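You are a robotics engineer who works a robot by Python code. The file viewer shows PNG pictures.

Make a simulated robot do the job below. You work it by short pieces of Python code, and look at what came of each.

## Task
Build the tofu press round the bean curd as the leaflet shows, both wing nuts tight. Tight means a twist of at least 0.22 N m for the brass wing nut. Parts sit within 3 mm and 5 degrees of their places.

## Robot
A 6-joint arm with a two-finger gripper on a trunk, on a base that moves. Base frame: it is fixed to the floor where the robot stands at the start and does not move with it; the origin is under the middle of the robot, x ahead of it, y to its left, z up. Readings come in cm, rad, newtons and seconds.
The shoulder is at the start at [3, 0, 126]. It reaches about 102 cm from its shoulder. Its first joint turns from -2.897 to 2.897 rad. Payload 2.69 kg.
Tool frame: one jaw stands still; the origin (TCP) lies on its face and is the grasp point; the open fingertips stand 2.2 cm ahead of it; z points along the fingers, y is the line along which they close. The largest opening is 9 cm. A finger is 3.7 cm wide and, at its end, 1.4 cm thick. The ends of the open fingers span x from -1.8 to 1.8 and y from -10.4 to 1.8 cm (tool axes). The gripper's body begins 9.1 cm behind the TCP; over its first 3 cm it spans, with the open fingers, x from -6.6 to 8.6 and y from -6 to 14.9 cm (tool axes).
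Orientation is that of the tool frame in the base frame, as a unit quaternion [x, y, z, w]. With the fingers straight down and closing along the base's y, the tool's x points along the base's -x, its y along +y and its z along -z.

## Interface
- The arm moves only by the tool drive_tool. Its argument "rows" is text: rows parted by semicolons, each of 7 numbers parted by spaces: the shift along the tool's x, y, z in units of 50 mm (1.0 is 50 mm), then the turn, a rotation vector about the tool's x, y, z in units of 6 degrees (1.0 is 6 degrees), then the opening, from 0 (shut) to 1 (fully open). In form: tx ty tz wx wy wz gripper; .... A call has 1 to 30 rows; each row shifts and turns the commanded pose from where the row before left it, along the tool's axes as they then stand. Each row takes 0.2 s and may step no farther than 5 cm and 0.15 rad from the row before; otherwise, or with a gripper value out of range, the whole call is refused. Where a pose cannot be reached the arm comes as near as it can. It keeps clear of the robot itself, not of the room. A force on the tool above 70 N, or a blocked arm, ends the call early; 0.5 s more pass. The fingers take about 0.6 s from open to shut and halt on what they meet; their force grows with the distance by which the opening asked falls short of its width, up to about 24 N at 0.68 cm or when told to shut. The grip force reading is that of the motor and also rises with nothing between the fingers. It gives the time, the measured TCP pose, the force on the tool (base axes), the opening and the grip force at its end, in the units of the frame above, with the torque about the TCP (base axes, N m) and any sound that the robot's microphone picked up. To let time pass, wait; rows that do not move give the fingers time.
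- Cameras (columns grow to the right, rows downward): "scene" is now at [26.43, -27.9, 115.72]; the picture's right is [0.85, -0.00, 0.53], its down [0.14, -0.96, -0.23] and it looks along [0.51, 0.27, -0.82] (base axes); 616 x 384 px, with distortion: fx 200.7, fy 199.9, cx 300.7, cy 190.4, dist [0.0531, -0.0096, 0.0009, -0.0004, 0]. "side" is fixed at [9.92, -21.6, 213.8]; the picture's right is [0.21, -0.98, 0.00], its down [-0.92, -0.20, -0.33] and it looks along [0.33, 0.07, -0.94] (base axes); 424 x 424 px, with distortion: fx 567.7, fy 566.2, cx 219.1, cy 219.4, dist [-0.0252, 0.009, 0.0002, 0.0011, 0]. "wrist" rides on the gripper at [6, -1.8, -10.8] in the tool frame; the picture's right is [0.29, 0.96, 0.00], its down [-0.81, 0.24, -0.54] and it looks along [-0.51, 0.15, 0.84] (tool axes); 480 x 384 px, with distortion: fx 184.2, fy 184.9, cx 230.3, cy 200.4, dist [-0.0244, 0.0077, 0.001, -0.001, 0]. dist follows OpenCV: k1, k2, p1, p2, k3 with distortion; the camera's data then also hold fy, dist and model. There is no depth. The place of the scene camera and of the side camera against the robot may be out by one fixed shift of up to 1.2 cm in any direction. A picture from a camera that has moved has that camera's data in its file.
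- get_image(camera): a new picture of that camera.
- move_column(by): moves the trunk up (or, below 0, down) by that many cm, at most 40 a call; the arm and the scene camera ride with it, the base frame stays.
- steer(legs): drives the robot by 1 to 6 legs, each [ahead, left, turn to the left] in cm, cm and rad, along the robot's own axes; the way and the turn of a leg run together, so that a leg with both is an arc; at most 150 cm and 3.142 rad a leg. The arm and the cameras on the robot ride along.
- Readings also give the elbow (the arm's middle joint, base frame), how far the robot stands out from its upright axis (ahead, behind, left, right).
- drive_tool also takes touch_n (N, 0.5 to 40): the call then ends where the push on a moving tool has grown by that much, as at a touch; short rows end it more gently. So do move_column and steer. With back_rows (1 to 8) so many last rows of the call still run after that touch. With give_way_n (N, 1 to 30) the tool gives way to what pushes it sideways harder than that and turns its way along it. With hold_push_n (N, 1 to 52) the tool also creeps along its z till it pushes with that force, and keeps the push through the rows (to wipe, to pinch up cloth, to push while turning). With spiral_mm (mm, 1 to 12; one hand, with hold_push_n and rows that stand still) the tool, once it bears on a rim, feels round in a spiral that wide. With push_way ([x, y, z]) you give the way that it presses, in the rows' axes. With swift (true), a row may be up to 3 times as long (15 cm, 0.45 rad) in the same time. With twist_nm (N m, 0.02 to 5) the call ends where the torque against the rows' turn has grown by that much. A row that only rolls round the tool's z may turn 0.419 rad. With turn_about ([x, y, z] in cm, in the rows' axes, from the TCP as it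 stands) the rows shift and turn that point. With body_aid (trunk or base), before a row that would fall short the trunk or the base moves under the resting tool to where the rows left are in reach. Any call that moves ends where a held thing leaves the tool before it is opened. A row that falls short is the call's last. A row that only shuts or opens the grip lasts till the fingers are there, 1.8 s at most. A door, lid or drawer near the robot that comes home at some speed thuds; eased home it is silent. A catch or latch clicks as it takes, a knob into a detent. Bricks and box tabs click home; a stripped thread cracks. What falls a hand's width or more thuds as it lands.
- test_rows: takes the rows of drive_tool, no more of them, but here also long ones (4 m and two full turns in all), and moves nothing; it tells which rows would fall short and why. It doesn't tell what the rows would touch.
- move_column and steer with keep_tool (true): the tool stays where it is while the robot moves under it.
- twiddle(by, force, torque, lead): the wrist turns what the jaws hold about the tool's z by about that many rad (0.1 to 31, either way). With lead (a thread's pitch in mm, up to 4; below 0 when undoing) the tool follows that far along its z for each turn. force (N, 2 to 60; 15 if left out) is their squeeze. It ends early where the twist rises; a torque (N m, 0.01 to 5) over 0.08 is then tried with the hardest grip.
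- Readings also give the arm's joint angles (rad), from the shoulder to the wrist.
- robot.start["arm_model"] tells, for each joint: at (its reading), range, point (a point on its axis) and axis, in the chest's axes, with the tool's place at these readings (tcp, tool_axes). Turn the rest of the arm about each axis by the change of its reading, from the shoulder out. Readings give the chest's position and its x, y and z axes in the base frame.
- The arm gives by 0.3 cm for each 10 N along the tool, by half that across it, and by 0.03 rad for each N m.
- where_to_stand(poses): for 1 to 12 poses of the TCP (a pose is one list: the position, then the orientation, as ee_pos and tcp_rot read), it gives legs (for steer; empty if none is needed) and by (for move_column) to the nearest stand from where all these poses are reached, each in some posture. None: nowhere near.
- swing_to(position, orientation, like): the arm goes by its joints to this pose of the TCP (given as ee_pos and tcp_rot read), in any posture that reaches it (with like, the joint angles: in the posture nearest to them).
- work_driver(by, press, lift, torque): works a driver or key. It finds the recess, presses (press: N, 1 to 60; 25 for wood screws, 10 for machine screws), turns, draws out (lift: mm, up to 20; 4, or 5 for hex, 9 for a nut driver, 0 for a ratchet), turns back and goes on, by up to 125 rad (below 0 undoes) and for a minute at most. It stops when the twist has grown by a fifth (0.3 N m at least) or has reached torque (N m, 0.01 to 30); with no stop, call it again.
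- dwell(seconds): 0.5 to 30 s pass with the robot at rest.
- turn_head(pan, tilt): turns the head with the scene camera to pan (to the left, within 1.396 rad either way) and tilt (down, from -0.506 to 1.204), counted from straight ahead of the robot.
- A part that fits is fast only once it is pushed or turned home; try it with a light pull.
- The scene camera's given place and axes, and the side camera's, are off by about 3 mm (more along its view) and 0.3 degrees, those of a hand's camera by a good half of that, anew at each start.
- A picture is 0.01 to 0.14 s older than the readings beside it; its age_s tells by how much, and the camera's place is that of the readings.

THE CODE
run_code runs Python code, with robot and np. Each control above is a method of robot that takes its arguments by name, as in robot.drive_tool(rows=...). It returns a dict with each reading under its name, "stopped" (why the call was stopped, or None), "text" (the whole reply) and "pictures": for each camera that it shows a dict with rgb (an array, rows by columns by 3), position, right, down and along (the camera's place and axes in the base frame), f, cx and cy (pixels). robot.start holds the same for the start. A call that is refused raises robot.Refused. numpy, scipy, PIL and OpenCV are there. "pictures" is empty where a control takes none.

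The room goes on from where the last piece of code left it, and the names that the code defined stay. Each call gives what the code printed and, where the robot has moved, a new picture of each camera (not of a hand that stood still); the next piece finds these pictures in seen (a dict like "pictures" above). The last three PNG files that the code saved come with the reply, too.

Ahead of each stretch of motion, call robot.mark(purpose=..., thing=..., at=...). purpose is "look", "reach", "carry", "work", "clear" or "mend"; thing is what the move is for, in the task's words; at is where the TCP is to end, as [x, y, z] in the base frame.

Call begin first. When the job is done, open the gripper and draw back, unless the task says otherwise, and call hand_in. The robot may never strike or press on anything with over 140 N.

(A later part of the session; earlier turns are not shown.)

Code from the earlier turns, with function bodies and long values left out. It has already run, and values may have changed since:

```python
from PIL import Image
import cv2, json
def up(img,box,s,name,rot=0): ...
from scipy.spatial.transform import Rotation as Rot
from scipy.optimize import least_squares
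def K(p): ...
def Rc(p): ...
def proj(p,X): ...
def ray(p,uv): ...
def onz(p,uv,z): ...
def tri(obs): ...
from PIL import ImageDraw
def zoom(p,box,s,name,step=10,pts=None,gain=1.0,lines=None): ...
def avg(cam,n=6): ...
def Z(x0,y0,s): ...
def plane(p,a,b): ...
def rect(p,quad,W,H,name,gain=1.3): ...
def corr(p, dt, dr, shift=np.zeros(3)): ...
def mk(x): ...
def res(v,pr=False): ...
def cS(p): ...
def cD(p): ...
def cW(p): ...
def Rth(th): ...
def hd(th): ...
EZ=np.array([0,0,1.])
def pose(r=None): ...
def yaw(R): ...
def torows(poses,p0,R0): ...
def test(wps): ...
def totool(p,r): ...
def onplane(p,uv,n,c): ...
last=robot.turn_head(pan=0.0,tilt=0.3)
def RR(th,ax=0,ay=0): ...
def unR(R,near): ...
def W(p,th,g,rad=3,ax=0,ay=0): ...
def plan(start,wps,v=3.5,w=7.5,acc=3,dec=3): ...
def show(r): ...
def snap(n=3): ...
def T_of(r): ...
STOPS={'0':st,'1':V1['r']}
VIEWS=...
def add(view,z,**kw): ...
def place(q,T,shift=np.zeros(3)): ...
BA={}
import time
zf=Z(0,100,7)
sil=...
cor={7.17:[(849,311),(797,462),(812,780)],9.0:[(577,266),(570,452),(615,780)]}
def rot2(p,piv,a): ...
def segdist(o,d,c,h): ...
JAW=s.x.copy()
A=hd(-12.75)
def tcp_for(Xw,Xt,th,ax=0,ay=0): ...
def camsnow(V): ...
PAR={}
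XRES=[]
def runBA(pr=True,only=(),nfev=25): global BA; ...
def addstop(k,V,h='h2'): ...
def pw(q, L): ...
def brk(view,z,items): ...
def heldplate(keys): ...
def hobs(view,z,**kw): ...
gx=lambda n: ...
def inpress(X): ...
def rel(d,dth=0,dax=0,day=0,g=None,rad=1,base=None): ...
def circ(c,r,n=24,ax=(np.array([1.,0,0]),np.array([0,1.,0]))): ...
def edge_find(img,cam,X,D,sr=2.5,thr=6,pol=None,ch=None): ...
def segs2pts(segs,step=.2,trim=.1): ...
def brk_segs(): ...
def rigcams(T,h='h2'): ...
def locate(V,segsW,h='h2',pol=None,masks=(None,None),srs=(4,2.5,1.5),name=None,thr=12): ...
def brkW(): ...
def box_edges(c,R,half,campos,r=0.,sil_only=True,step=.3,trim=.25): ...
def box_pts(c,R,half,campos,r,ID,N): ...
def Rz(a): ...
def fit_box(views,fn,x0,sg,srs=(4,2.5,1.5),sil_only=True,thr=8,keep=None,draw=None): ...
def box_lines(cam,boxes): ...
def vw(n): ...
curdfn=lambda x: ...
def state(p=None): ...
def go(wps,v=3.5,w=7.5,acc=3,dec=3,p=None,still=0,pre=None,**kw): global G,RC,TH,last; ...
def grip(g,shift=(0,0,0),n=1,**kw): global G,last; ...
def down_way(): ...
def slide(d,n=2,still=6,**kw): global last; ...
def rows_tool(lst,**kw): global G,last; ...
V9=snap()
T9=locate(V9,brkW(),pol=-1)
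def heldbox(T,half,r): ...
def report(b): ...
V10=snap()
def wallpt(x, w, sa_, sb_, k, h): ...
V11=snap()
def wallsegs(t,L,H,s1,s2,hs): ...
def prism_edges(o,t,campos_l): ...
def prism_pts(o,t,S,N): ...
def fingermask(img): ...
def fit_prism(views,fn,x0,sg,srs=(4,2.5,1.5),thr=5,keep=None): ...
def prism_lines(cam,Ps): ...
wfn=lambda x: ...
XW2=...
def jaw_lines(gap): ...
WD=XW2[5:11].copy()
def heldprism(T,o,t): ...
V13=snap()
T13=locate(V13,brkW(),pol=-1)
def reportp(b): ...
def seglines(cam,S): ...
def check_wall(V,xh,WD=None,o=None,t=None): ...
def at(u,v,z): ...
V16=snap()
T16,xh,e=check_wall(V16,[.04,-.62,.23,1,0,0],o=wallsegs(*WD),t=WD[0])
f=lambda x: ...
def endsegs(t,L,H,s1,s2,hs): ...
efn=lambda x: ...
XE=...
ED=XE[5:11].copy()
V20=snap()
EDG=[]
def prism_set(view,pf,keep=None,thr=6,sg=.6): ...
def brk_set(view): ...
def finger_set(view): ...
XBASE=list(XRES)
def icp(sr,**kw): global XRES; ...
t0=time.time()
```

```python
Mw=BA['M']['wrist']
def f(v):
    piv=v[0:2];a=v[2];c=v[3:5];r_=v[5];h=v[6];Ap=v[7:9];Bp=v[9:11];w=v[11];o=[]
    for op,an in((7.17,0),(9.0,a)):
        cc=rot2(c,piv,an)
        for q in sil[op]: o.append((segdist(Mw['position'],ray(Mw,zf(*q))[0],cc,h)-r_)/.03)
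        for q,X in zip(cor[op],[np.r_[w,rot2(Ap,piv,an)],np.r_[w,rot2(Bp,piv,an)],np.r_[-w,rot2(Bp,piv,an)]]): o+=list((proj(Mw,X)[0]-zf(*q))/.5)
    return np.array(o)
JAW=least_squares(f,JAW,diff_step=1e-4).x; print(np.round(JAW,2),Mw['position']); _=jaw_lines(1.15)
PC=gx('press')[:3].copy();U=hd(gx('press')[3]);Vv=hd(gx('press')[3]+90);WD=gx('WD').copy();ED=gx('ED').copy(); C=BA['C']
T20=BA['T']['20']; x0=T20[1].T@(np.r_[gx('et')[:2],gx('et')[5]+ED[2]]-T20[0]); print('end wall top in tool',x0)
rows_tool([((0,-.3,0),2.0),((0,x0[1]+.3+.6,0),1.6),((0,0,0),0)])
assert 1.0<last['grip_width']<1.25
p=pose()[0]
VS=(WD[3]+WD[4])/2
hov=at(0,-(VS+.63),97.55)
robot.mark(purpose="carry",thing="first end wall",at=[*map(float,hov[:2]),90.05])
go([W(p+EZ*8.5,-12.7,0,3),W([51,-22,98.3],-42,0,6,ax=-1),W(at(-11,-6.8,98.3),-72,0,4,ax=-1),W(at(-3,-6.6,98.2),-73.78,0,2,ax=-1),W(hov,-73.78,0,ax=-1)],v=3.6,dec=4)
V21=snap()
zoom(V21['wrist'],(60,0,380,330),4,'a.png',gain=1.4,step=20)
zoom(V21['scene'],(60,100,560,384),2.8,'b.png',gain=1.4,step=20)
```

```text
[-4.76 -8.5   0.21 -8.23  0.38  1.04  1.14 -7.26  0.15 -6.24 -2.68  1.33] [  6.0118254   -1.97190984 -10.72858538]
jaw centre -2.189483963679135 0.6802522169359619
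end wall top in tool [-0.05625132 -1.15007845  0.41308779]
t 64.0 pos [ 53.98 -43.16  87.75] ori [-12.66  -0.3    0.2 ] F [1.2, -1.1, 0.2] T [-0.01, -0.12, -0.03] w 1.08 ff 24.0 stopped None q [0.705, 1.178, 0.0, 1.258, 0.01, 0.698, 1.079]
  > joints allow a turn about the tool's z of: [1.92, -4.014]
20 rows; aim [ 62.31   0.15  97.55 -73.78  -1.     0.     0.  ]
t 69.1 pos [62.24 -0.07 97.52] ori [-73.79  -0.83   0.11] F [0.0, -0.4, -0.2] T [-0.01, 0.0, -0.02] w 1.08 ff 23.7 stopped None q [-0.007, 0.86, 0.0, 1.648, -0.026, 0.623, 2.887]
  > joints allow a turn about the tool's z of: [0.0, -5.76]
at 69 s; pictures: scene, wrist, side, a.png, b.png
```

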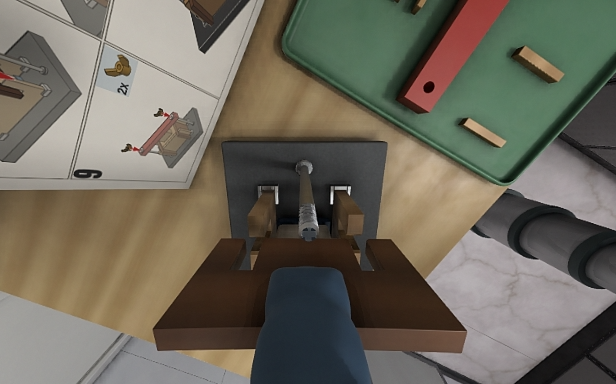

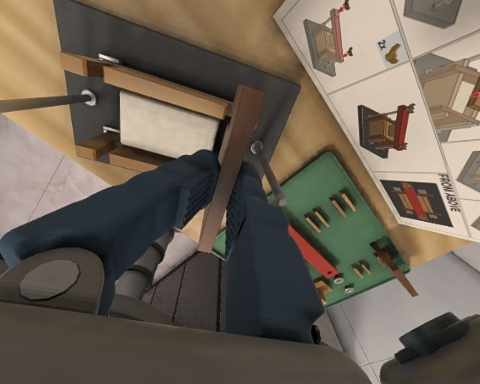

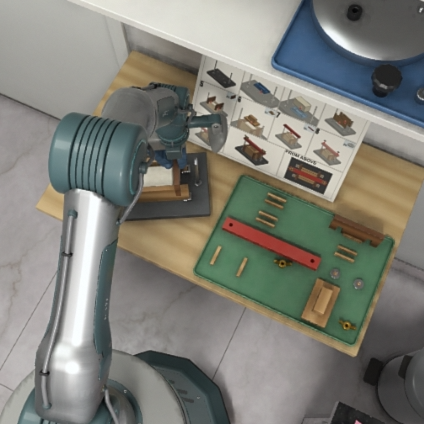

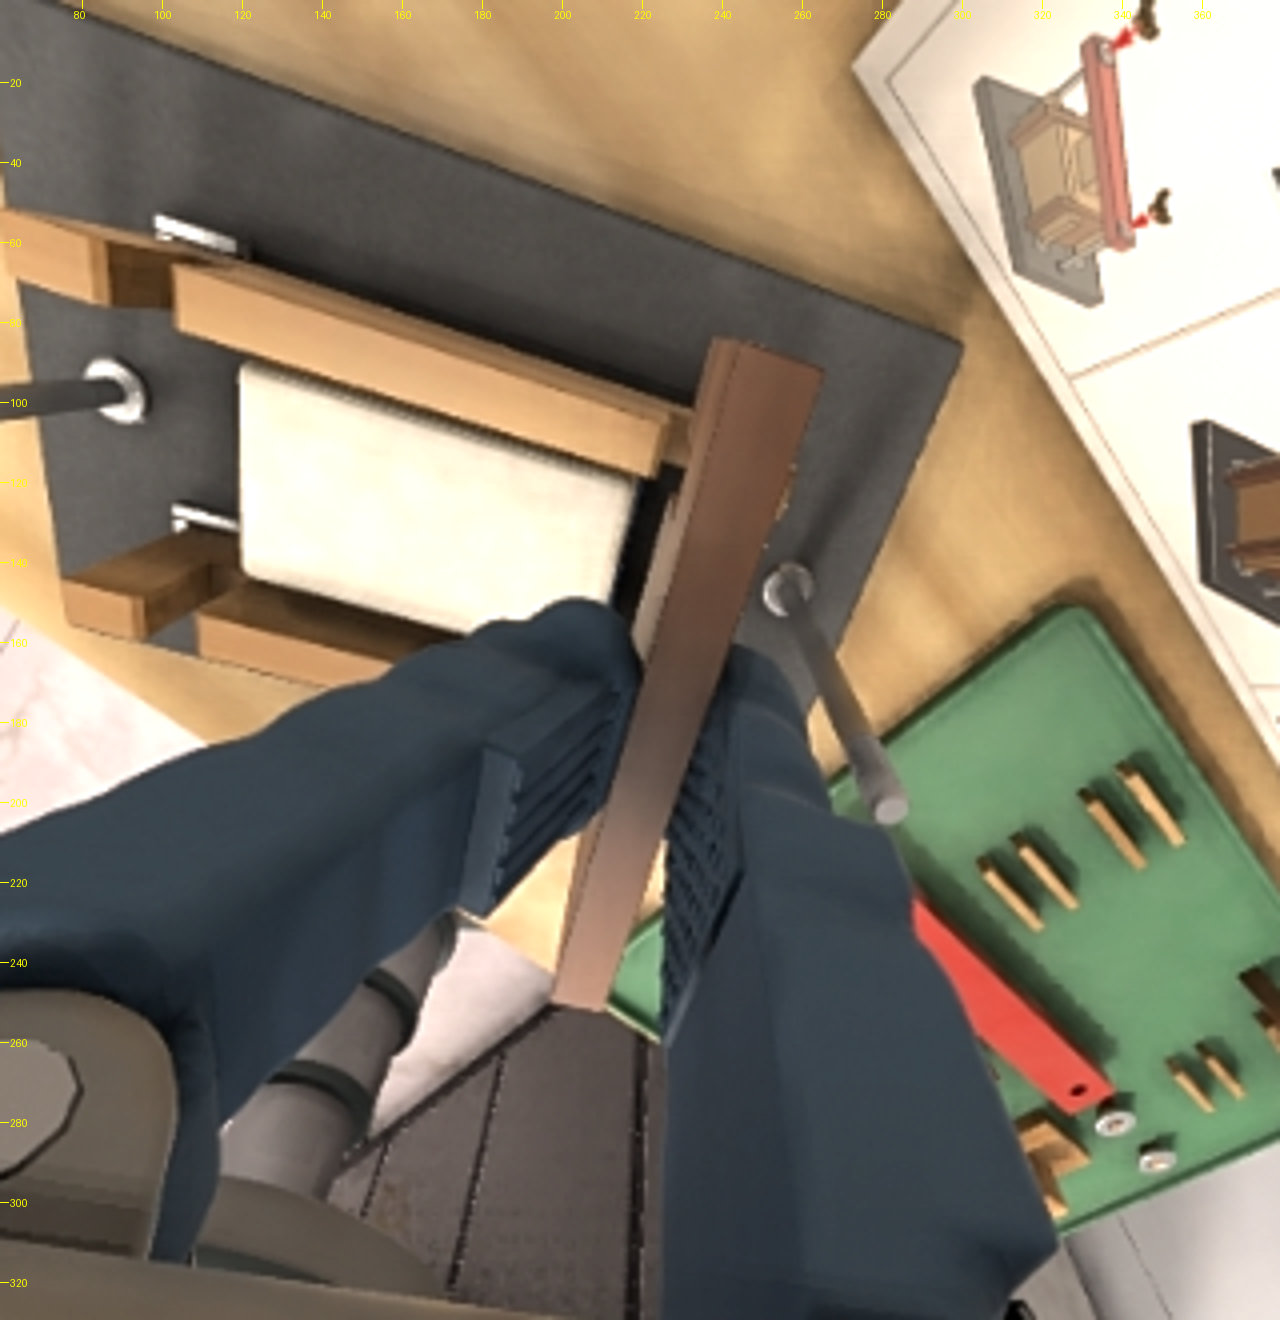

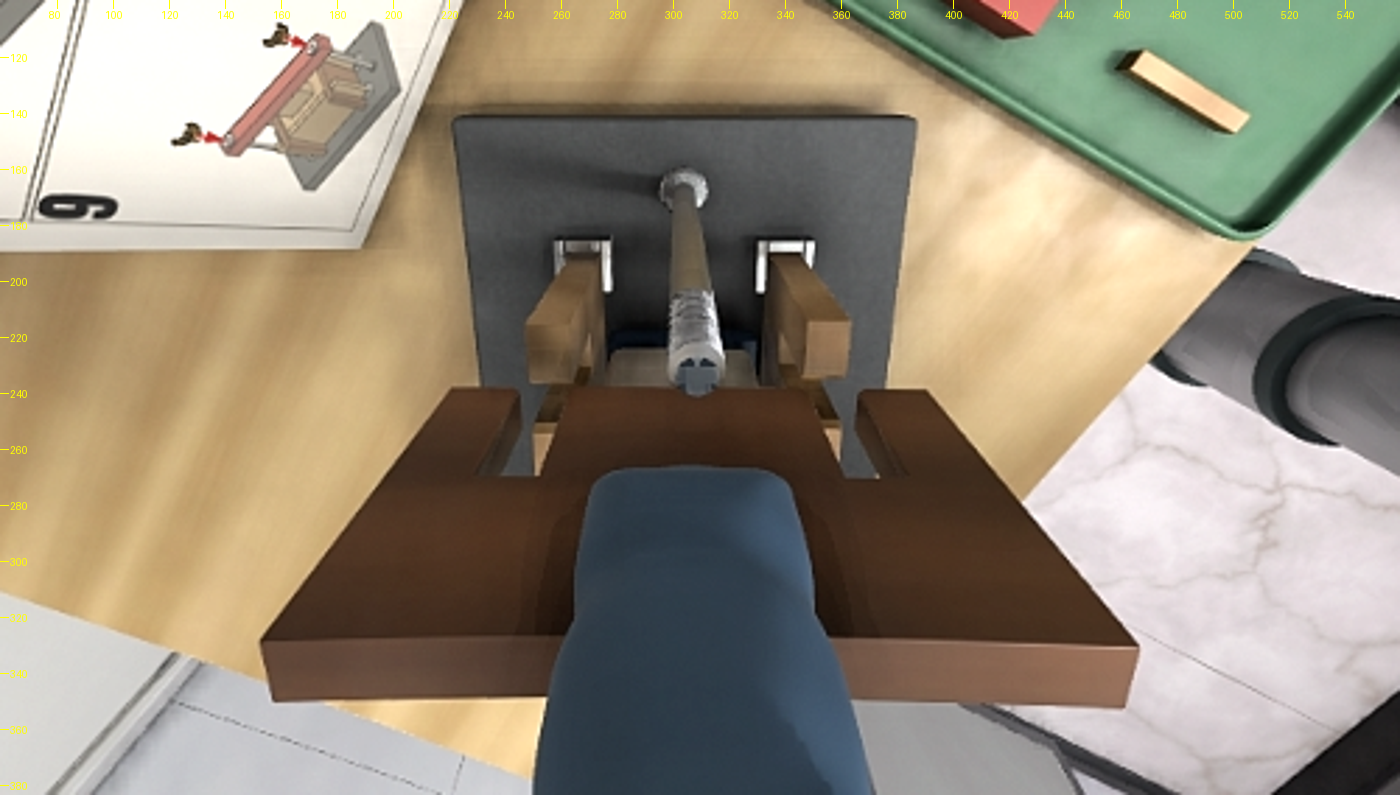

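```python
def prism_boxes(c,R,o,t):
    o=np.array(o); xs=np.unique(o[:,0].round(4)); out=[]
    cont=o.astype(np.float32).reshape(-1,1,2); zs=np.unique(o[:,1].round(4))
    for a,b in zip(xs[:-1],xs[1:]):
        zz=[(z0,z1) for z0,z1 in zip(zs[:-1],zs[1:]) if cv2.pointPolygonTest(cont,(float((a+b)/2),float((z0+z1)/2)),False)>0]
        z0,z1=zz[0][0],zz[-1][1]; out.append((c+R@np.array([(a+b)/2,0,(z0+z1)/2]),R,np.array([(b-a)/2,t/2,(z1-z0)/2])))
    return out
def occluded(o,X,boxes,margin=.0):
    occ=np.zeros(len(X),bool)
    for c,R,h in boxes:
        a=R.T@(o-c); d=(X-o)@R; h=np.array(h)-.015
        with np.errstate(divide='ignore',invalid='ignore'):
            t0=(-h-a)/d; t1=(h-a)/d
        tn=np.minimum(t0,t1).max(1); tf=np.maximum(t0,t1).min(1)
        occ|=(tn<tf)&(tf>0)&(tn<1-.15/np.linalg.norm(d,axis=1))
    return occ
# items: ('p',c,R,o,t) prism, ('b',c,R,half,r) box, ('c',a,b,r) cylinder sides, ('o',c,R,r) circle, ('s',X,D) bright-top segments
def item_sampler(it,cam):
    k=it[0]; o=cam['position']
    if k=='p':
        _,c,R,ol,t=it; S=prism_edges(ol,t,R.T@(o-c)); N=[max(2,int(np.hypot(np.linalg.norm(np.array(ol[i])-ol[j]),t*(a!=b))/.3)) for (i,a),(j,b) in S]
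        def fn(it,cam): X,D=prism_pts(it[3],it[4],S,N); return it[1]+X@it[2].T,D@it[2].T
    elif k=='b':
        _,c,R,h,r=it; ID=box_edges(c,R,h,o,r,r>.1); N=[max(2,int(2*h[i[0]]/.4)) for i in ID]
        def fn(it,cam): return box_pts(it[1],it[2],it[3],cam['position'],it[4],ID,N)
    elif k=='c':
        n=max(3,int(np.linalg.norm(it[2]-it[1])/.3))
        def fn(it,cam):
            X=np.linspace(it[1],it[2],n); d=(it[2]-it[1])/np.linalg.norm(it[2]-it[1]); v=X[0]-cam['position']; v-=d*(v@d); L=np.linalg.norm(v); v/=L
            nn=np.cross(d,v); s=it[3]/L; c=np.sqrt(1-s*s)
            return np.vstack([X+it[3]*(nn*c-v*s),X+it[3]*(-nn*c-v*s)]),np.tile(d,(2*n,1))
    elif k=='o':
        t=np.linspace(0,2*np.pi,it[4] if len(it)>4 else 24,endpoint=False)
        def fn(it,cam): return it[1]+it[3]*(np.outer(np.cos(t),it[2][:,0])+np.outer(np.sin(t),it[2][:,1])),np.outer(-np.sin(t),it[2][:,0])+np.outer(np.cos(t),it[2][:,1])
    else:
        def fn(it,cam): return it[1],it[2]
    return fn
def item_boxes(it):
    if it[0]=='p': return prism_boxes(*it[1:])
    if it[0]=='b': return [(it[1],it[2],np.array(it[3])-it[4]*.3)]
    if it[0]=='c':
        d=it[2]-it[1]; return [((it[1]+it[2])/2,np.eye(3),np.array([it[3]*.85,it[3]*.85,abs(d[2])/2]))]
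    return []
def scenefit(V,model,x0,sg,h='h2',srs=(4,2.5,1.5),thr=4,psg=(.09,.003),draw=((100,0,340,300),4,(60,170,520,384),3),gain=1.4,fm=True,T0=None):
    """model(x,T)->items. returns T,x"""
    x0=np.array(x0,float); p,R=pose(V['r']); z=np.r_[np.zeros(6),x0]; z0=z.copy(); sig=np.r_[[psg[0]]*3,[psg[1]]*3,sg]
    if T0 is not None: z[:3]=T0[0]-p; z[3:6]=Rot.from_matrix(T0[1]@R.T).as_rotvec()
    mk=lambda z:(p+z[:3],cv2.Rodrigues(z[3:6].copy())[0]@R)
    imgs=(V['wrist']['rgb'],V['scene']['rgb']); masks=[fingermask(i) if fm else np.zeros(i.shape[:2],bool) for i in imgs]
    masks[0]=masks[0].copy(); masks[0][300:]=True; masks[0][245:,:110]=True
    for sr in srs:
        T=mk(z); its=model(z[6:],T); boxes=[b for it in its for b in item_boxes(it)]; F=[]; shown=[[],[]]
        for vi,cam in enumerate(rigcams(T,h)):
            for ii,it in enumerate(its):
                fn=item_sampler(it,cam); X,D=fn(it,cam); Y=(X-cam['position'])@Rc(cam).T
                vis=(Y[:,2]>1)&(np.hypot(Y[:,0],Y[:,1])<1.9*Y[:,2])&~occluded(cam['position'],X,boxes)
                if not vis.any(): continue
                idx=np.where(vis)[0]; q,n,ok=edge_find(imgs[vi],cam,X[idx],D[idx],sr,thr*(3 if it[0]=='s' else 1),-1 if it[0]=='s' else None)
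                qi=np.clip(np.nan_to_num(q).round().astype(int),0,[imgs[vi].shape[1]-1,imgs[vi].shape[0]-1]); ok&=~masks[vi][qi[:,1],qi[:,0]]
                if ok.any(): F.append((vi,ii,fn,idx[ok],q[ok],n[ok]))
        def f(z):
            T=mk(z); its=model(z[6:],T); cams=rigcams(T,h)
            return np.concatenate([(z-z0)/sig*2]+[((proj(cams[vi],fn(its[ii],cams[vi])[0][idx])-q)*n).sum(1)/.5 for vi,ii,fn,idx,q,n in F])
        nz=len(z)
        def loss(r2):
            o=np.vstack([np.log1p(r2),1/(1+r2),-1/(1+r2)**2]); o[:,:nz]=np.vstack([r2[:nz],np.ones(nz),np.zeros(nz)]); return o
        s=least_squares(f,z,loss=loss,x_scale=sig,max_nfev=30); z=s.x
    T=mk(z); its=model(z[6:],T); cams=rigcams(T,h)
    print('pose d',np.round(z[:6],3),'x',np.round(z[6:],3),'n',len(s.fun),'med',np.round(np.median(np.abs(s.fun))*.5,2))
    if draw:
        for vi,nm in enumerate(('a.png','b.png')):
            box,sc=draw[2*vi],draw[2*vi+1]; zoom(imgs[vi],box,sc,nm,step=20,gain=gain); im=Image.open(nm); d=ImageDraw.Draw(im)
            for v_,ii,fn,idx,q,n in F:
                if v_==vi:
                    for u,v in proj(cams[vi],fn(its[ii],cams[vi])[0][idx]):
                        X,Y=(u-box[0]+.5)*sc,(v-box[1]+.5)*sc; d.ellipse([X-1,Y-1,X+1,Y+1],fill=(255,0,255))
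            im.save(nm)
    return T,z[6:]
RP=Rz(gx('press')[3]); BX,BD=segs2pts(brkW(),.25)
def P3(u,v,h): return PC+U*u+Vv*v+EZ*h
BASE=np.array([8.35,13.3,2.4,.25,.39]); VR=gx('rod')[0]
def static(B=None,rodh=(.6,11.)):
    B=BASE if B is None else B
    return [('b',P3(0,0,-B[2]/2),RP,(B[0],B[1],B[2]/2),B[3]),('s',BX,BD)]+[('c',P3(0,s*VR,rodh[0]),P3(0,s*VR,rodh[1]),B[4]) for s in(-1,1)]
CURD=lambda x=(0.11,0,0):('b',P3(x[0],x[1],.91+2.21),Rz(gx('press')[3]+x[2]),(2.68,4.88,2.21),.37)
T,B1=scenefit(V10,lambda x,T:static(x)+[CURD()],BASE,[.2,.2,.3,.1,.05],draw=None)
T,B2=scenefit(V9,lambda x,T:static(x),B1,[.2,.2,.3,.1,.05],draw=None)
BASE=(B1+B2)/2
def lwall(x): return ('p',P3(x[0],x[1],0),Rz(gx('press')[3]+90+x[2]),wallsegs(*WD),WD[0])
def held(x,T,o,t): return ('p',)+heldprism(T,o,t)(x)[0]
mod=lambda x,T:static()+[CURD(x[12:15]),lwall(x[0:3]),lwall(x[3:6]),held(x[6:12],T,endsegs(*ED),ED[0])]
T21,x21=scenefit(V21,mod,[-3.79,-.05,-.1,3.77,.05,-.4,-.05,-.63,.43,1,0,0,.11,0,0],[.1,.1,.4,.1,.1,.4,.3,.2,.3,2,2,2,.1,.1,1],draw=((60,0,380,300),4,(140,120,480,370),4))
def slots(x):
    return [inpress(lwall(x[3*i:3*i+3])[1]+lwall(x[3*i:3*i+3])[2][:,0]*s*VS)[0] for s in(-1,1) for i in(0,1)]
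def rep_end(x,T):
    _,c,R,o,t=held(x[6:12],T,endsegs(*ED),ED[0]); us=(ED[3]+ED[4])/2
    print('long wall slots',np.round(slots(x),2)[:,:2].tolist())
    for h_ in(0,ED[5]): print('end wall slots at',round(h_,1),np.round(inpress([c+R[:,0]*s*us+R[:,2]*h_ for s in(-1,1)]),2).tolist())
rep_end(x21,T21)
```

```text
pose d [-0.036 -0.142  0.071 -0.001  0.002  0.002] x [ 8.467 13.409  2.234  0.34   0.39 ] n 701 med 0.13
pose d [ 0.039 -0.042 -0.008 -0.     0.002  0.002] x [ 8.478 13.431  2.215  0.361  0.389] n 609 med 0.12
pose d [ 0.153 -0.007 -0.054 -0.002 -0.001 -0.003] x [-3.778 -0.052  0.022  3.753  0.062 -0.191 -0.039 -0.65   0.353  0.683 -0.294 -0.164  0.076  0.027 -0.043] n 1353 med 0.21
long wall slots [[-3.78, -6.03], [3.73, -5.91], [-3.78, 5.92], [3.77, 6.04]]
end wall slots at 0 [[-3.82, -6.23, 7.5], [3.74, -6.23, 7.48]]
end wall slots at 3.5 [[-3.81, -6.21, 11.0], [3.75, -6.22, 10.98]]
at 69 s; pictures: a.png, b.png
```

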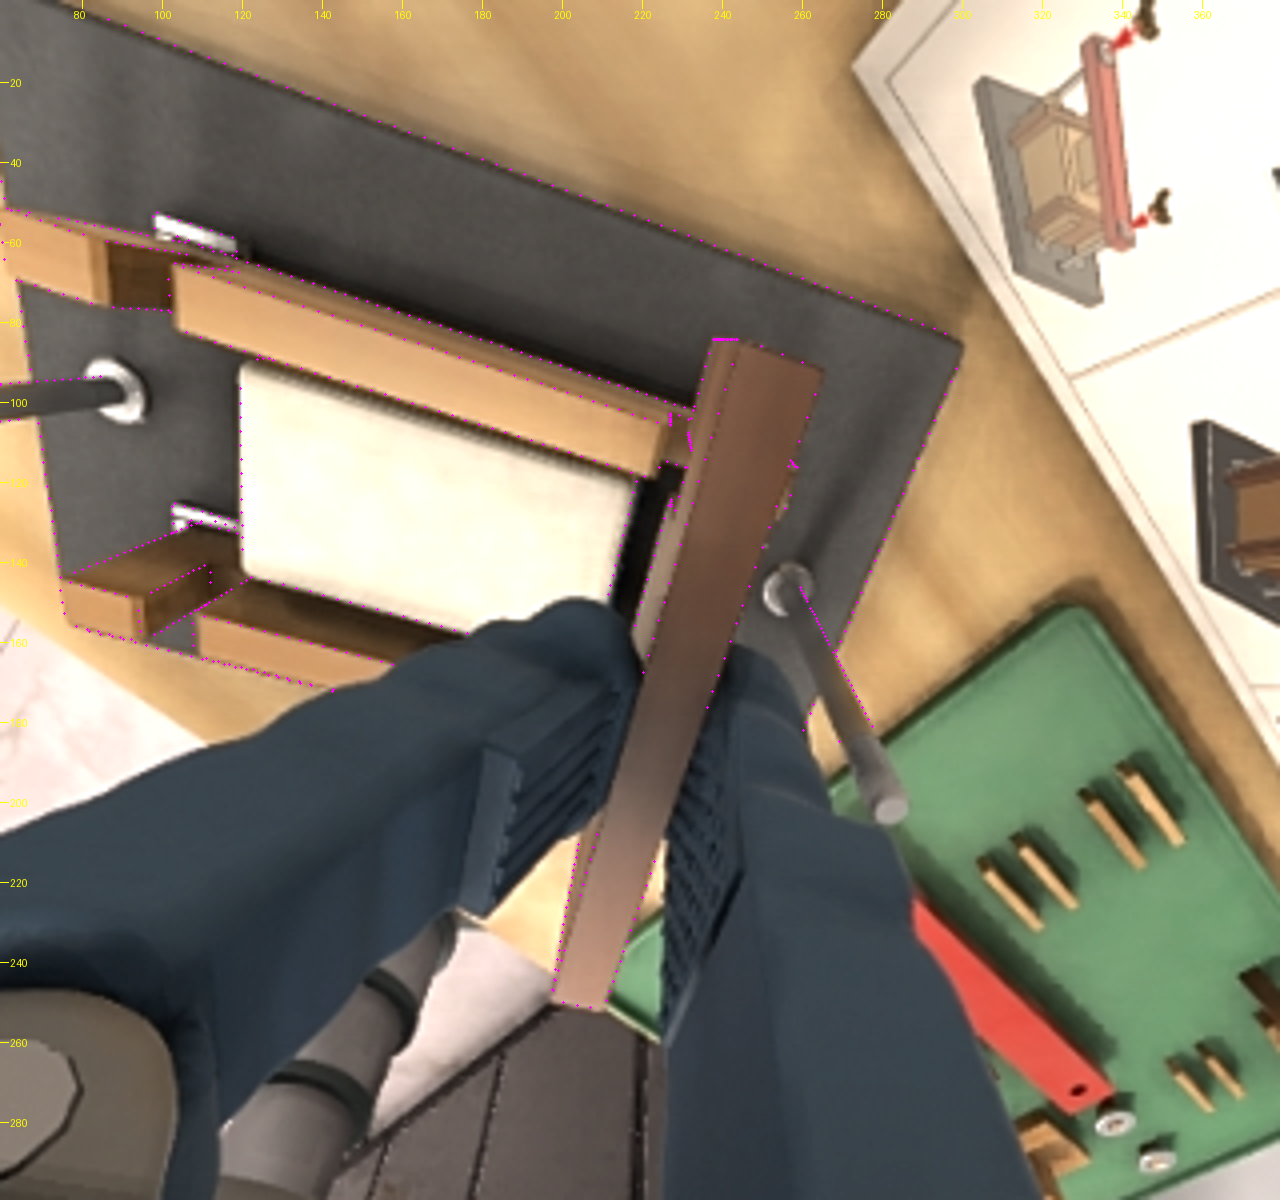

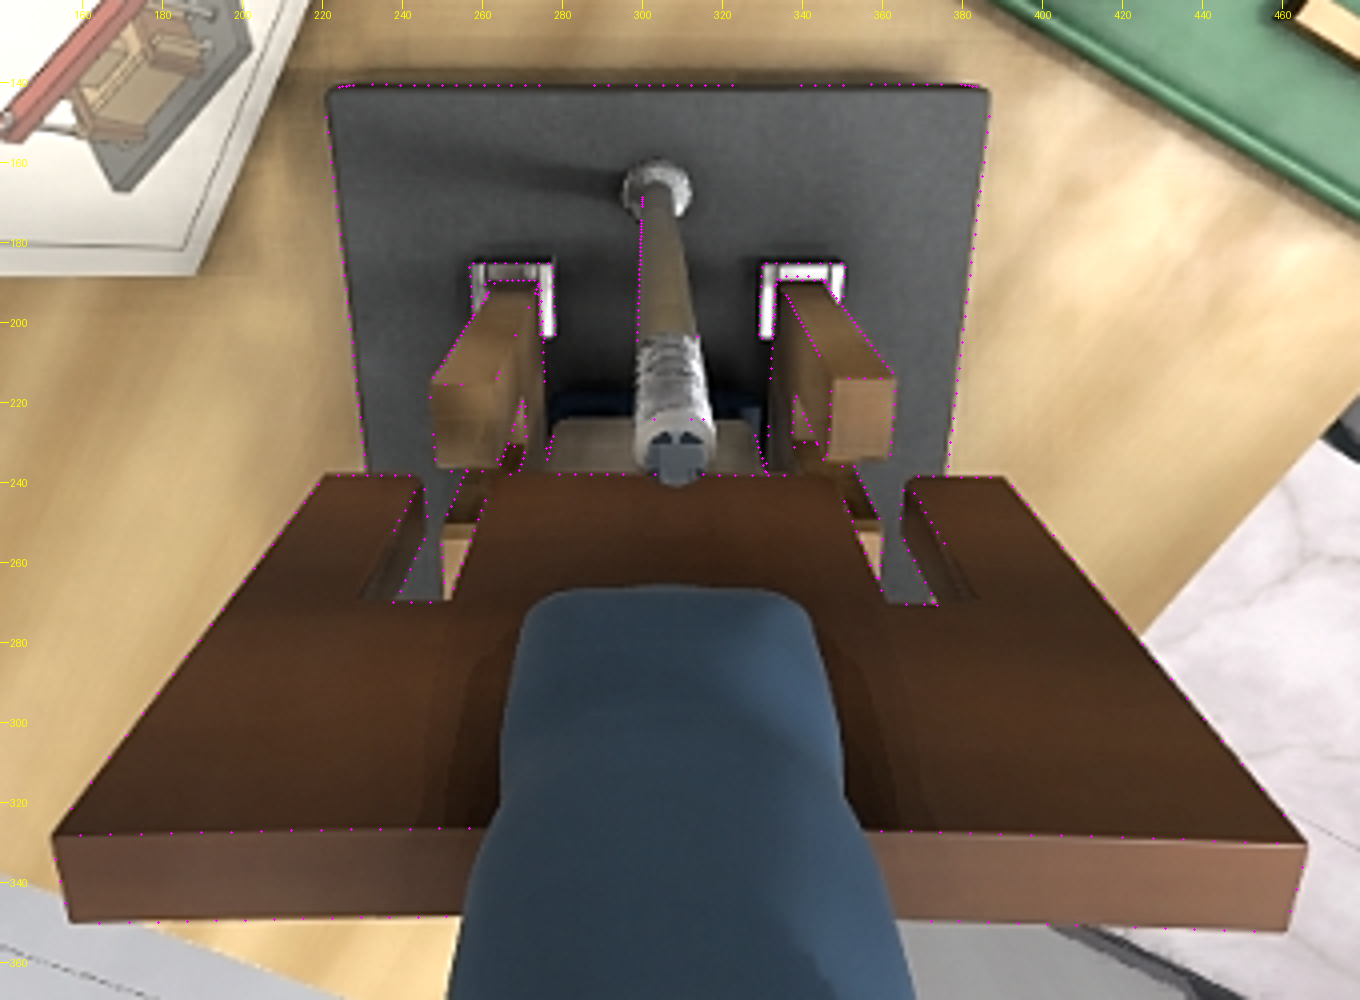

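```python
dl=U*0.015+Vv*0.25
go([rel(dl-EZ*.4,.4,rad=.1),rel(dl-EZ*7.7,.4)],v=.5,acc=1,dec=2,touch_n=6)
V22=snap()
sgE=[.1,.1,.4,.1,.1,.4,.3,.2,.3,2,2,2,.1,.1,1]
T22,x22=scenefit(V22,mod,x21,sgE,draw=((60,0,380,300),4,(140,120,480,370),4)); rep_end(x22,T22)
```

```text
17 rows; aim [ 62.18   0.17  89.82 -73.38  -1.     0.     0.  ]
t 73.2 pos [62.26  0.28 90.01] ori [-73.32  -0.94   0.09] F [-0.9, -0.2, -1.7] T [0.02, 0.01, -0.01] w 1.08 ff 24.1 stopped stopped in row 17: the force on the tool changed by as much as was asked; the commanded pose now lies on the row's line, as far along as the tool got q [-0.012, 1.005, 0.0, 1.606, -0.031, 0.522, 2.89]
  > joints allow a turn about the tool's z of: [0.0, -5.76]
  > stopped in row 17: the force on the tool changed by as much as was asked; the commanded pose now lies on the row's line, as far along as the tool got
pose d [ 0.096 -0.009  0.014 -0.001  0.001 -0.002] x [-3.79   0.067 -0.003  3.769  0.097 -0.035 -0.048 -0.633  0.34   1.003 -0.193 -0.041  0.018  0.092  0.074] n 1052 med 0.16
long wall slots [[-3.79, -5.91], [3.77, -5.88], [-3.79, 6.04], [3.77, 6.07]]
end wall slots at 0 [[-3.77, -5.9, 0.07], [3.79, -5.85, 0.05]]
end wall slots at 3.5 [[-3.76, -5.9, 3.57], [3.8, -5.85, 3.55]]
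at 73 s; pictures: scene, wrist, side, a.png, b.png
```

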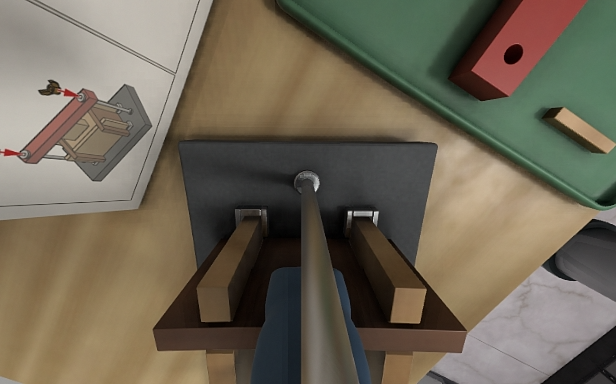

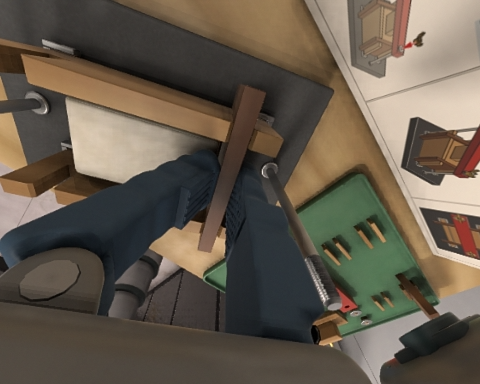

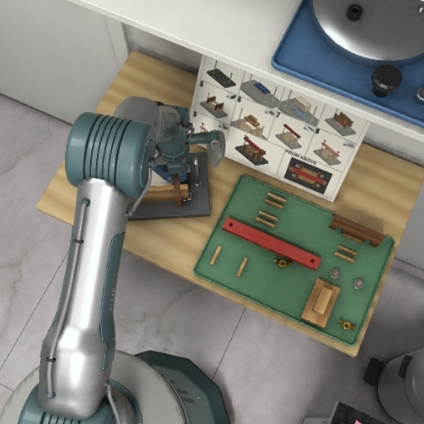

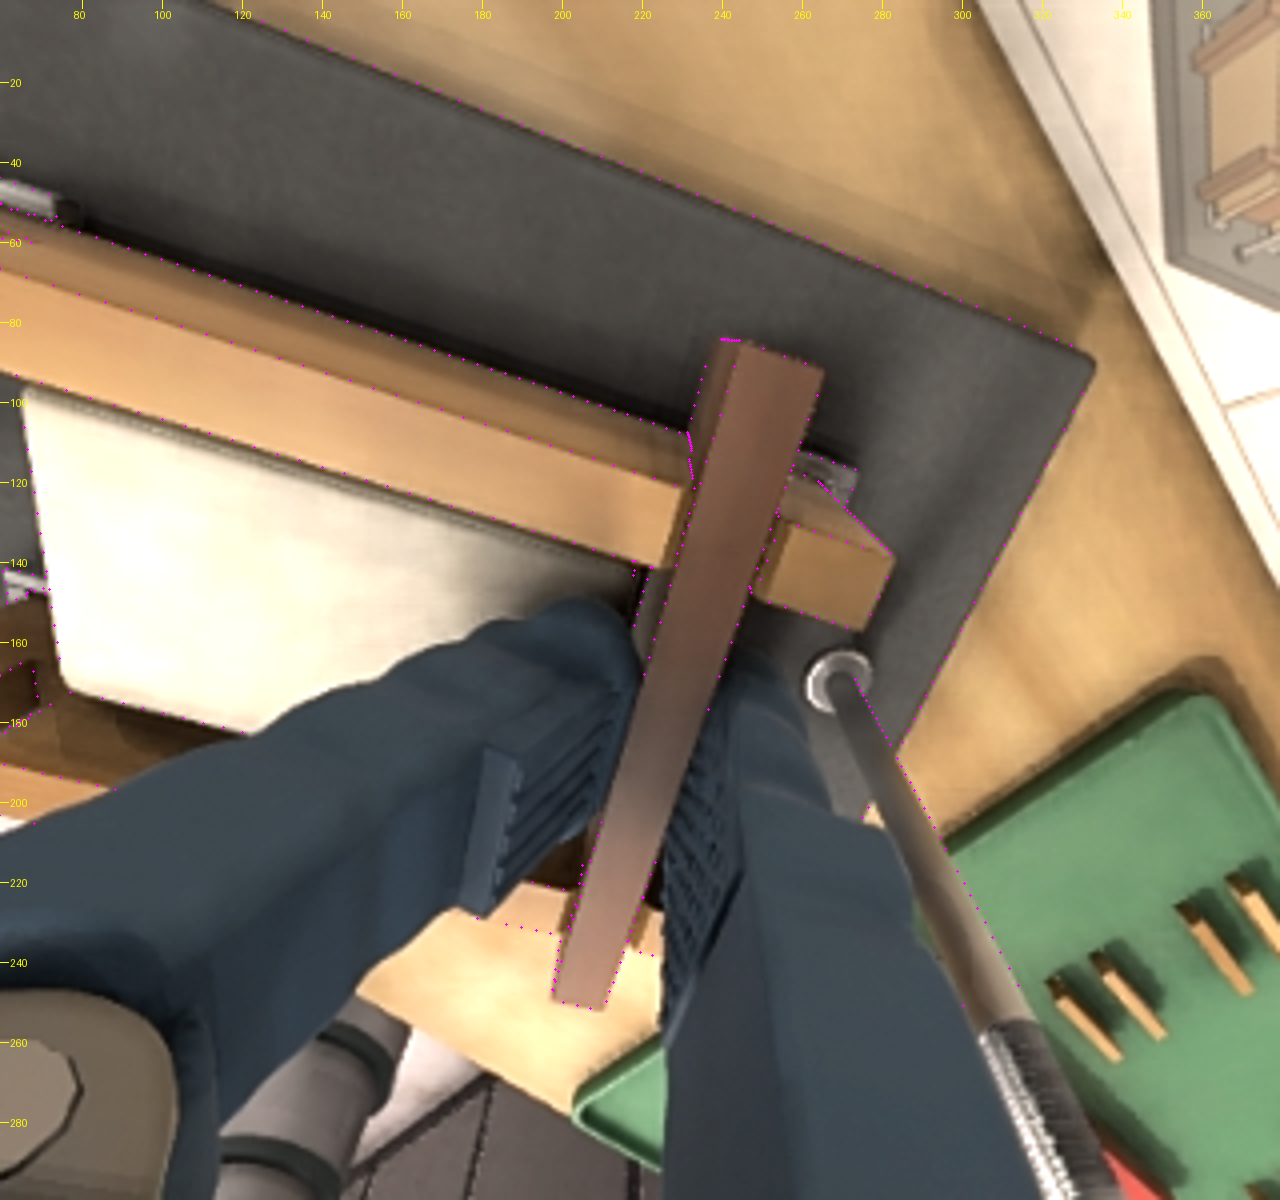

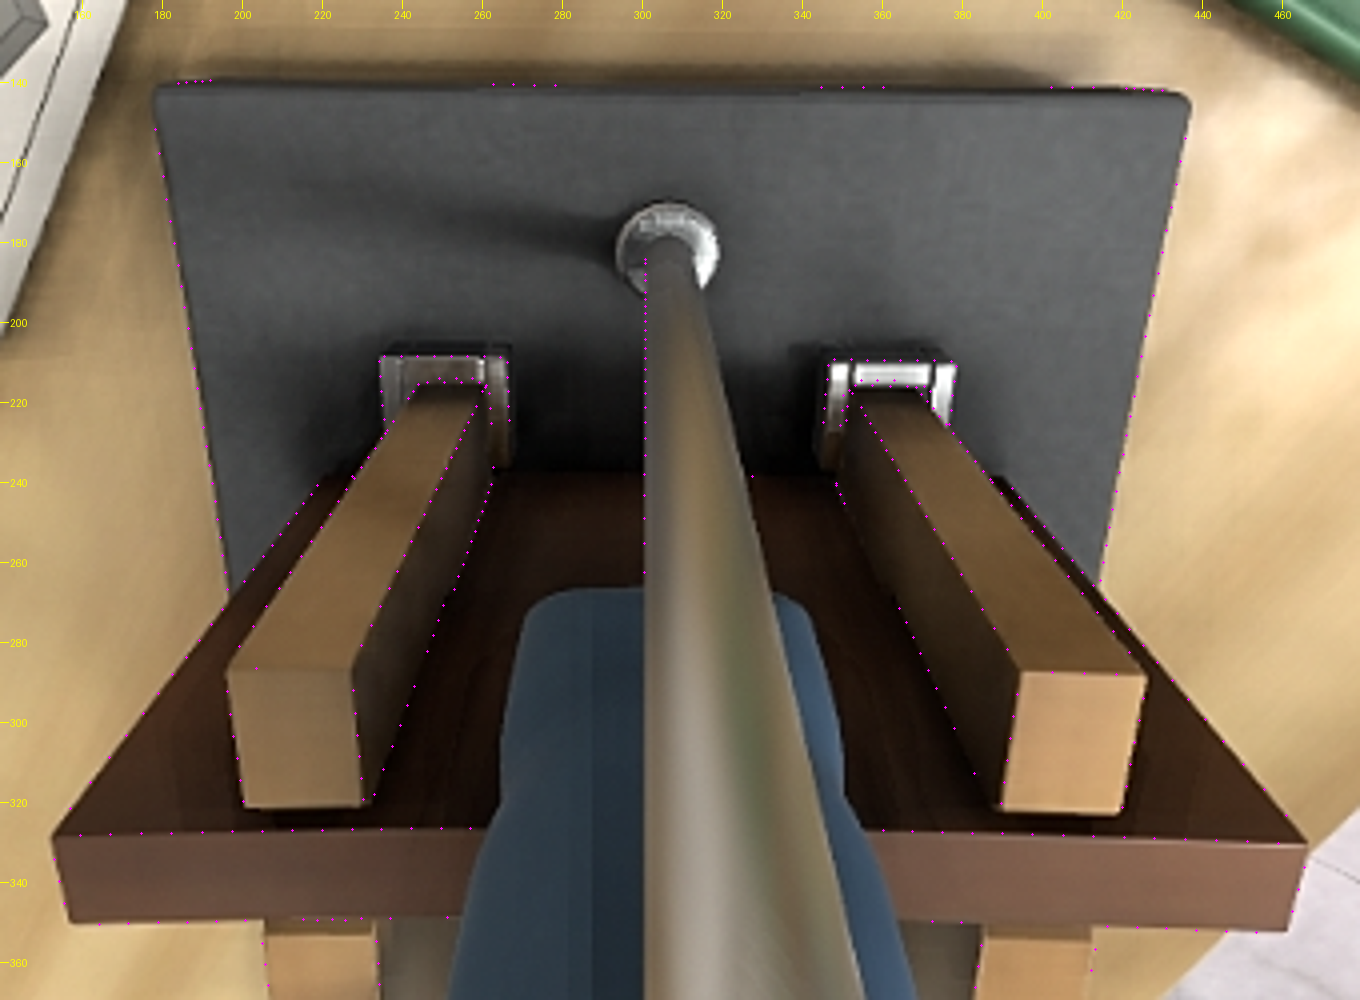

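```python
gp=np.r_[gx('et')[2:4],87.72]+A*1.1
robot.mark(purpose="clear",thing="first end wall",at=[62.3,0.1,95.5])
grip(1.8)
robot.mark(purpose="reach",thing="second end wall",at=[float(x) for x in gp])
p=T22[0]
go([W(p-Vv*.25+EZ*.7,-73.4,2.0,.3,ax=-1),W(p-Vv*.25+EZ*5.8,-73.4,2.2,2,ax=-1),W(at(-8.5,-7,96.3),-70,2.4,4),W([51.5,-30,95.5],-25,2.4,7),W(gp+EZ*5.2,-12.7,2.4,3.2),W(gp,-12.7,2.4)],p=p,v=4,acc=4,dec=4)
V23=snap()
T23=pose(); x0=T23[1].T@(np.r_[gx('et')[2:4],gx('et')[5]+ED[2]]-T23[0]); print(x0)
T23,xh=scenefit(V23,lambda x,T:[held(x,T,endsegs(*ED),ED[0])],[*x0,0,0,0],[.3,.3,.3,3,3,3])
```

```text
t 74.0 pos [62.27  0.27 89.99] ori [-73.32  -0.94   0.09] F [1.7, -2.5, 0.5] T [-0.03, 0.0, -0.03] w 1.78 ff 0.0 stopped None q [-0.012, 1.005, 0.0, 1.606, -0.031, 0.522, 2.892]
  > mean force: [0.67, -1.27, -0.27]
  > joints allow a turn about the tool's z of: [0.0, -5.76]
19 rows; aim [ 59.72 -44.57  87.72 -12.7    0.     0.     2.4 ]
t 78.9 pos [ 59.46 -44.53  87.81] ori [-12.75   0.02   0.16] F [-0.1, 0.1, 0.2] T [0.01, -0.02, 0.01] w 2.44 ff 0.1 stopped None q [0.667, 1.304, 0.0, 0.963, 0.003, 0.871, 1.124]
  > joints allow a turn about the tool's z of: [1.745, -4.014]
[ 0.01606019 -0.83916287  0.38725548]
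pose d [ 0.  0.  0. -0.  0. -0.] x [-0.063 -0.869  0.432 -0.137 -0.189 -0.151] n 334 med 0.2
at 79 s; pictures: scene, wrist, side, a.png, b.png
```

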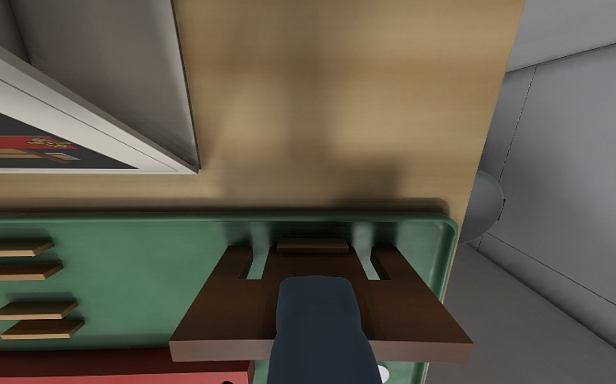

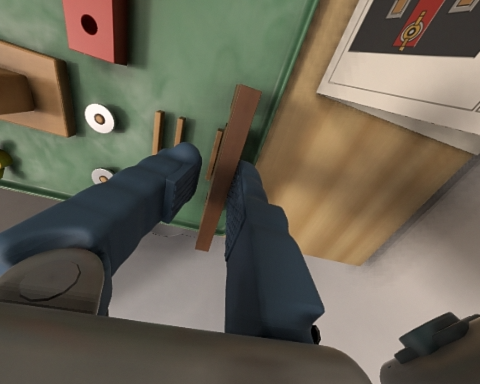

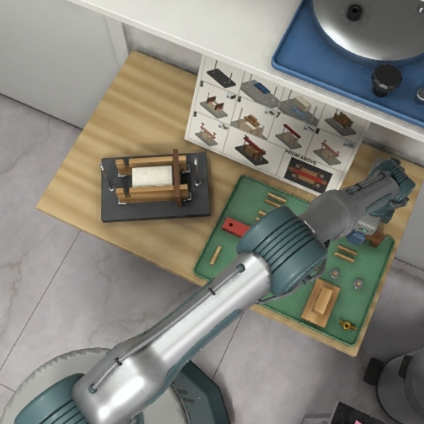

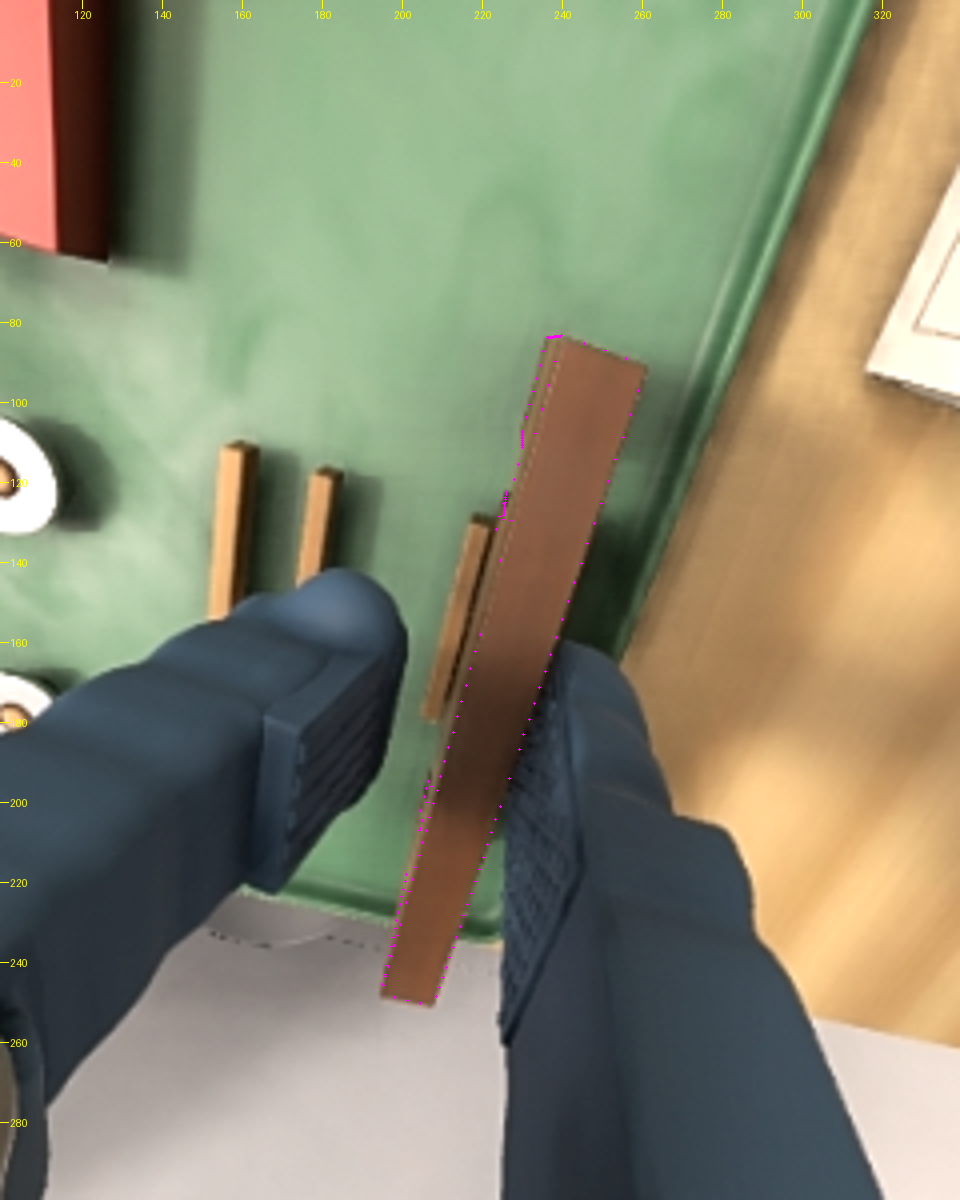

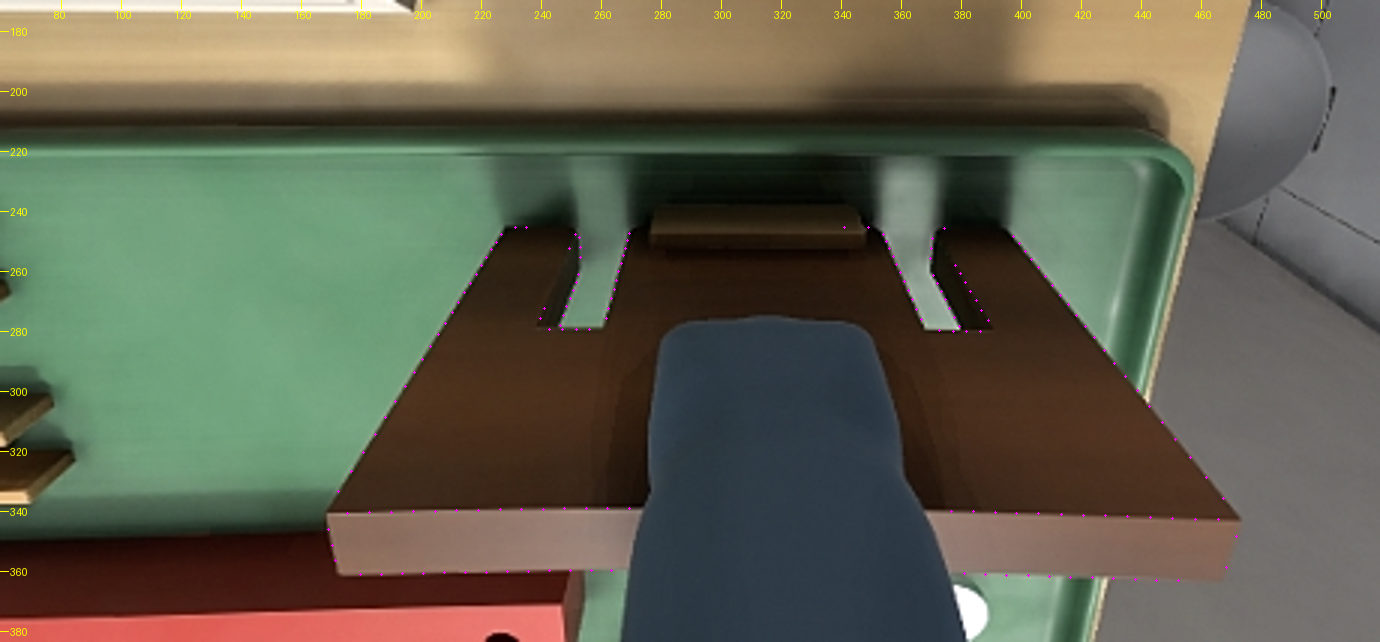

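```python
rows_tool([((0,-.25,.05),1.7),((0,0,0),0)])
assert 1.0<last['grip_width']<1.25
p=pose()[0]
hov=at(0,6.05+.63,97.55)
robot.mark(purpose="carry",thing="second end wall",at=[*map(float,hov[:2]),90.05])
go([W(p+EZ*6,-12.7,0,3),W([50,-34,97.5],10,0,6,ax=-1),W(at(-12,4,98.3),98,0,5,ax=-1),W(at(-4,6.7,98.2),106.22,0,2,ax=-1),W(hov,106.22,0,ax=-1)],v=4,dec=4)
V24=snap()
def ewall(x): return ('p',P3(x[0],x[1],0),Rz(gx('press')[3]+x[2]),endsegs(*ED),ED[0])
mod=lambda x,T:static()+[CURD(x[12:15]),lwall(x[0:3]),lwall(x[3:6]),held(x[6:12],T,endsegs(*ED),ED[0]),ewall([0,-5.88,.3])]
T24,x24=scenefit(V24,mod,x22,sgE,draw=((60,0,380,300),4,(140,120,480,370),4)); rep_end(x24,T24)
```

```text
t 79.9 pos [ 59.34 -44.41  87.65] ori [-12.75   0.11   0.23] F [0.4, 0.4, 0.7] T [-0.01, 0.0, 0.03] w 1.08 ff 23.8 stopped None q [0.668, 1.3, 0.0, 0.972, 0.003, 0.867, 1.122]
  > joints allow a turn about the tool's z of: [1.745, -4.014]
23 rows; aim [ 58.6   12.9   97.55 106.22  -1.     0.     0.  ]
t 85.6 pos [58.67 12.92 97.66] ori [106.33  -0.81  -0.  ] F [-0.1, -0.4, -0.1] T [-0.02, -0.02, 0.04] w 1.08 ff 23.9 stopped None q [-0.222, 0.826, 0.0, 1.723, 0.03, 0.592, -0.087]
  > joints allow a turn about the tool's z of: [2.967, -2.793]
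pose d [ 0.016 -0.007 -0.038  0.002  0.002 -0.001] x [-3.802  0.134  0.005  3.739  0.141 -0.04  -0.117 -0.631  0.411  0.957 -0.209 -0.091  0.06  -0.    -0.081] n 1366 med 0.24
long wall slots [[-3.8, -5.84], [3.73, -5.84], [-3.8, 6.11], [3.74, 6.12]]
end wall slots at 0 [[4.01, 6.05, 7.6], [-3.55, 6.03, 7.58]]
end wall slots at 3.5 [[4.0, 6.05, 11.1], [-3.56, 6.03, 11.08]]
at 86 s; pictures: scene, wrist, side, a.png, b.png
```

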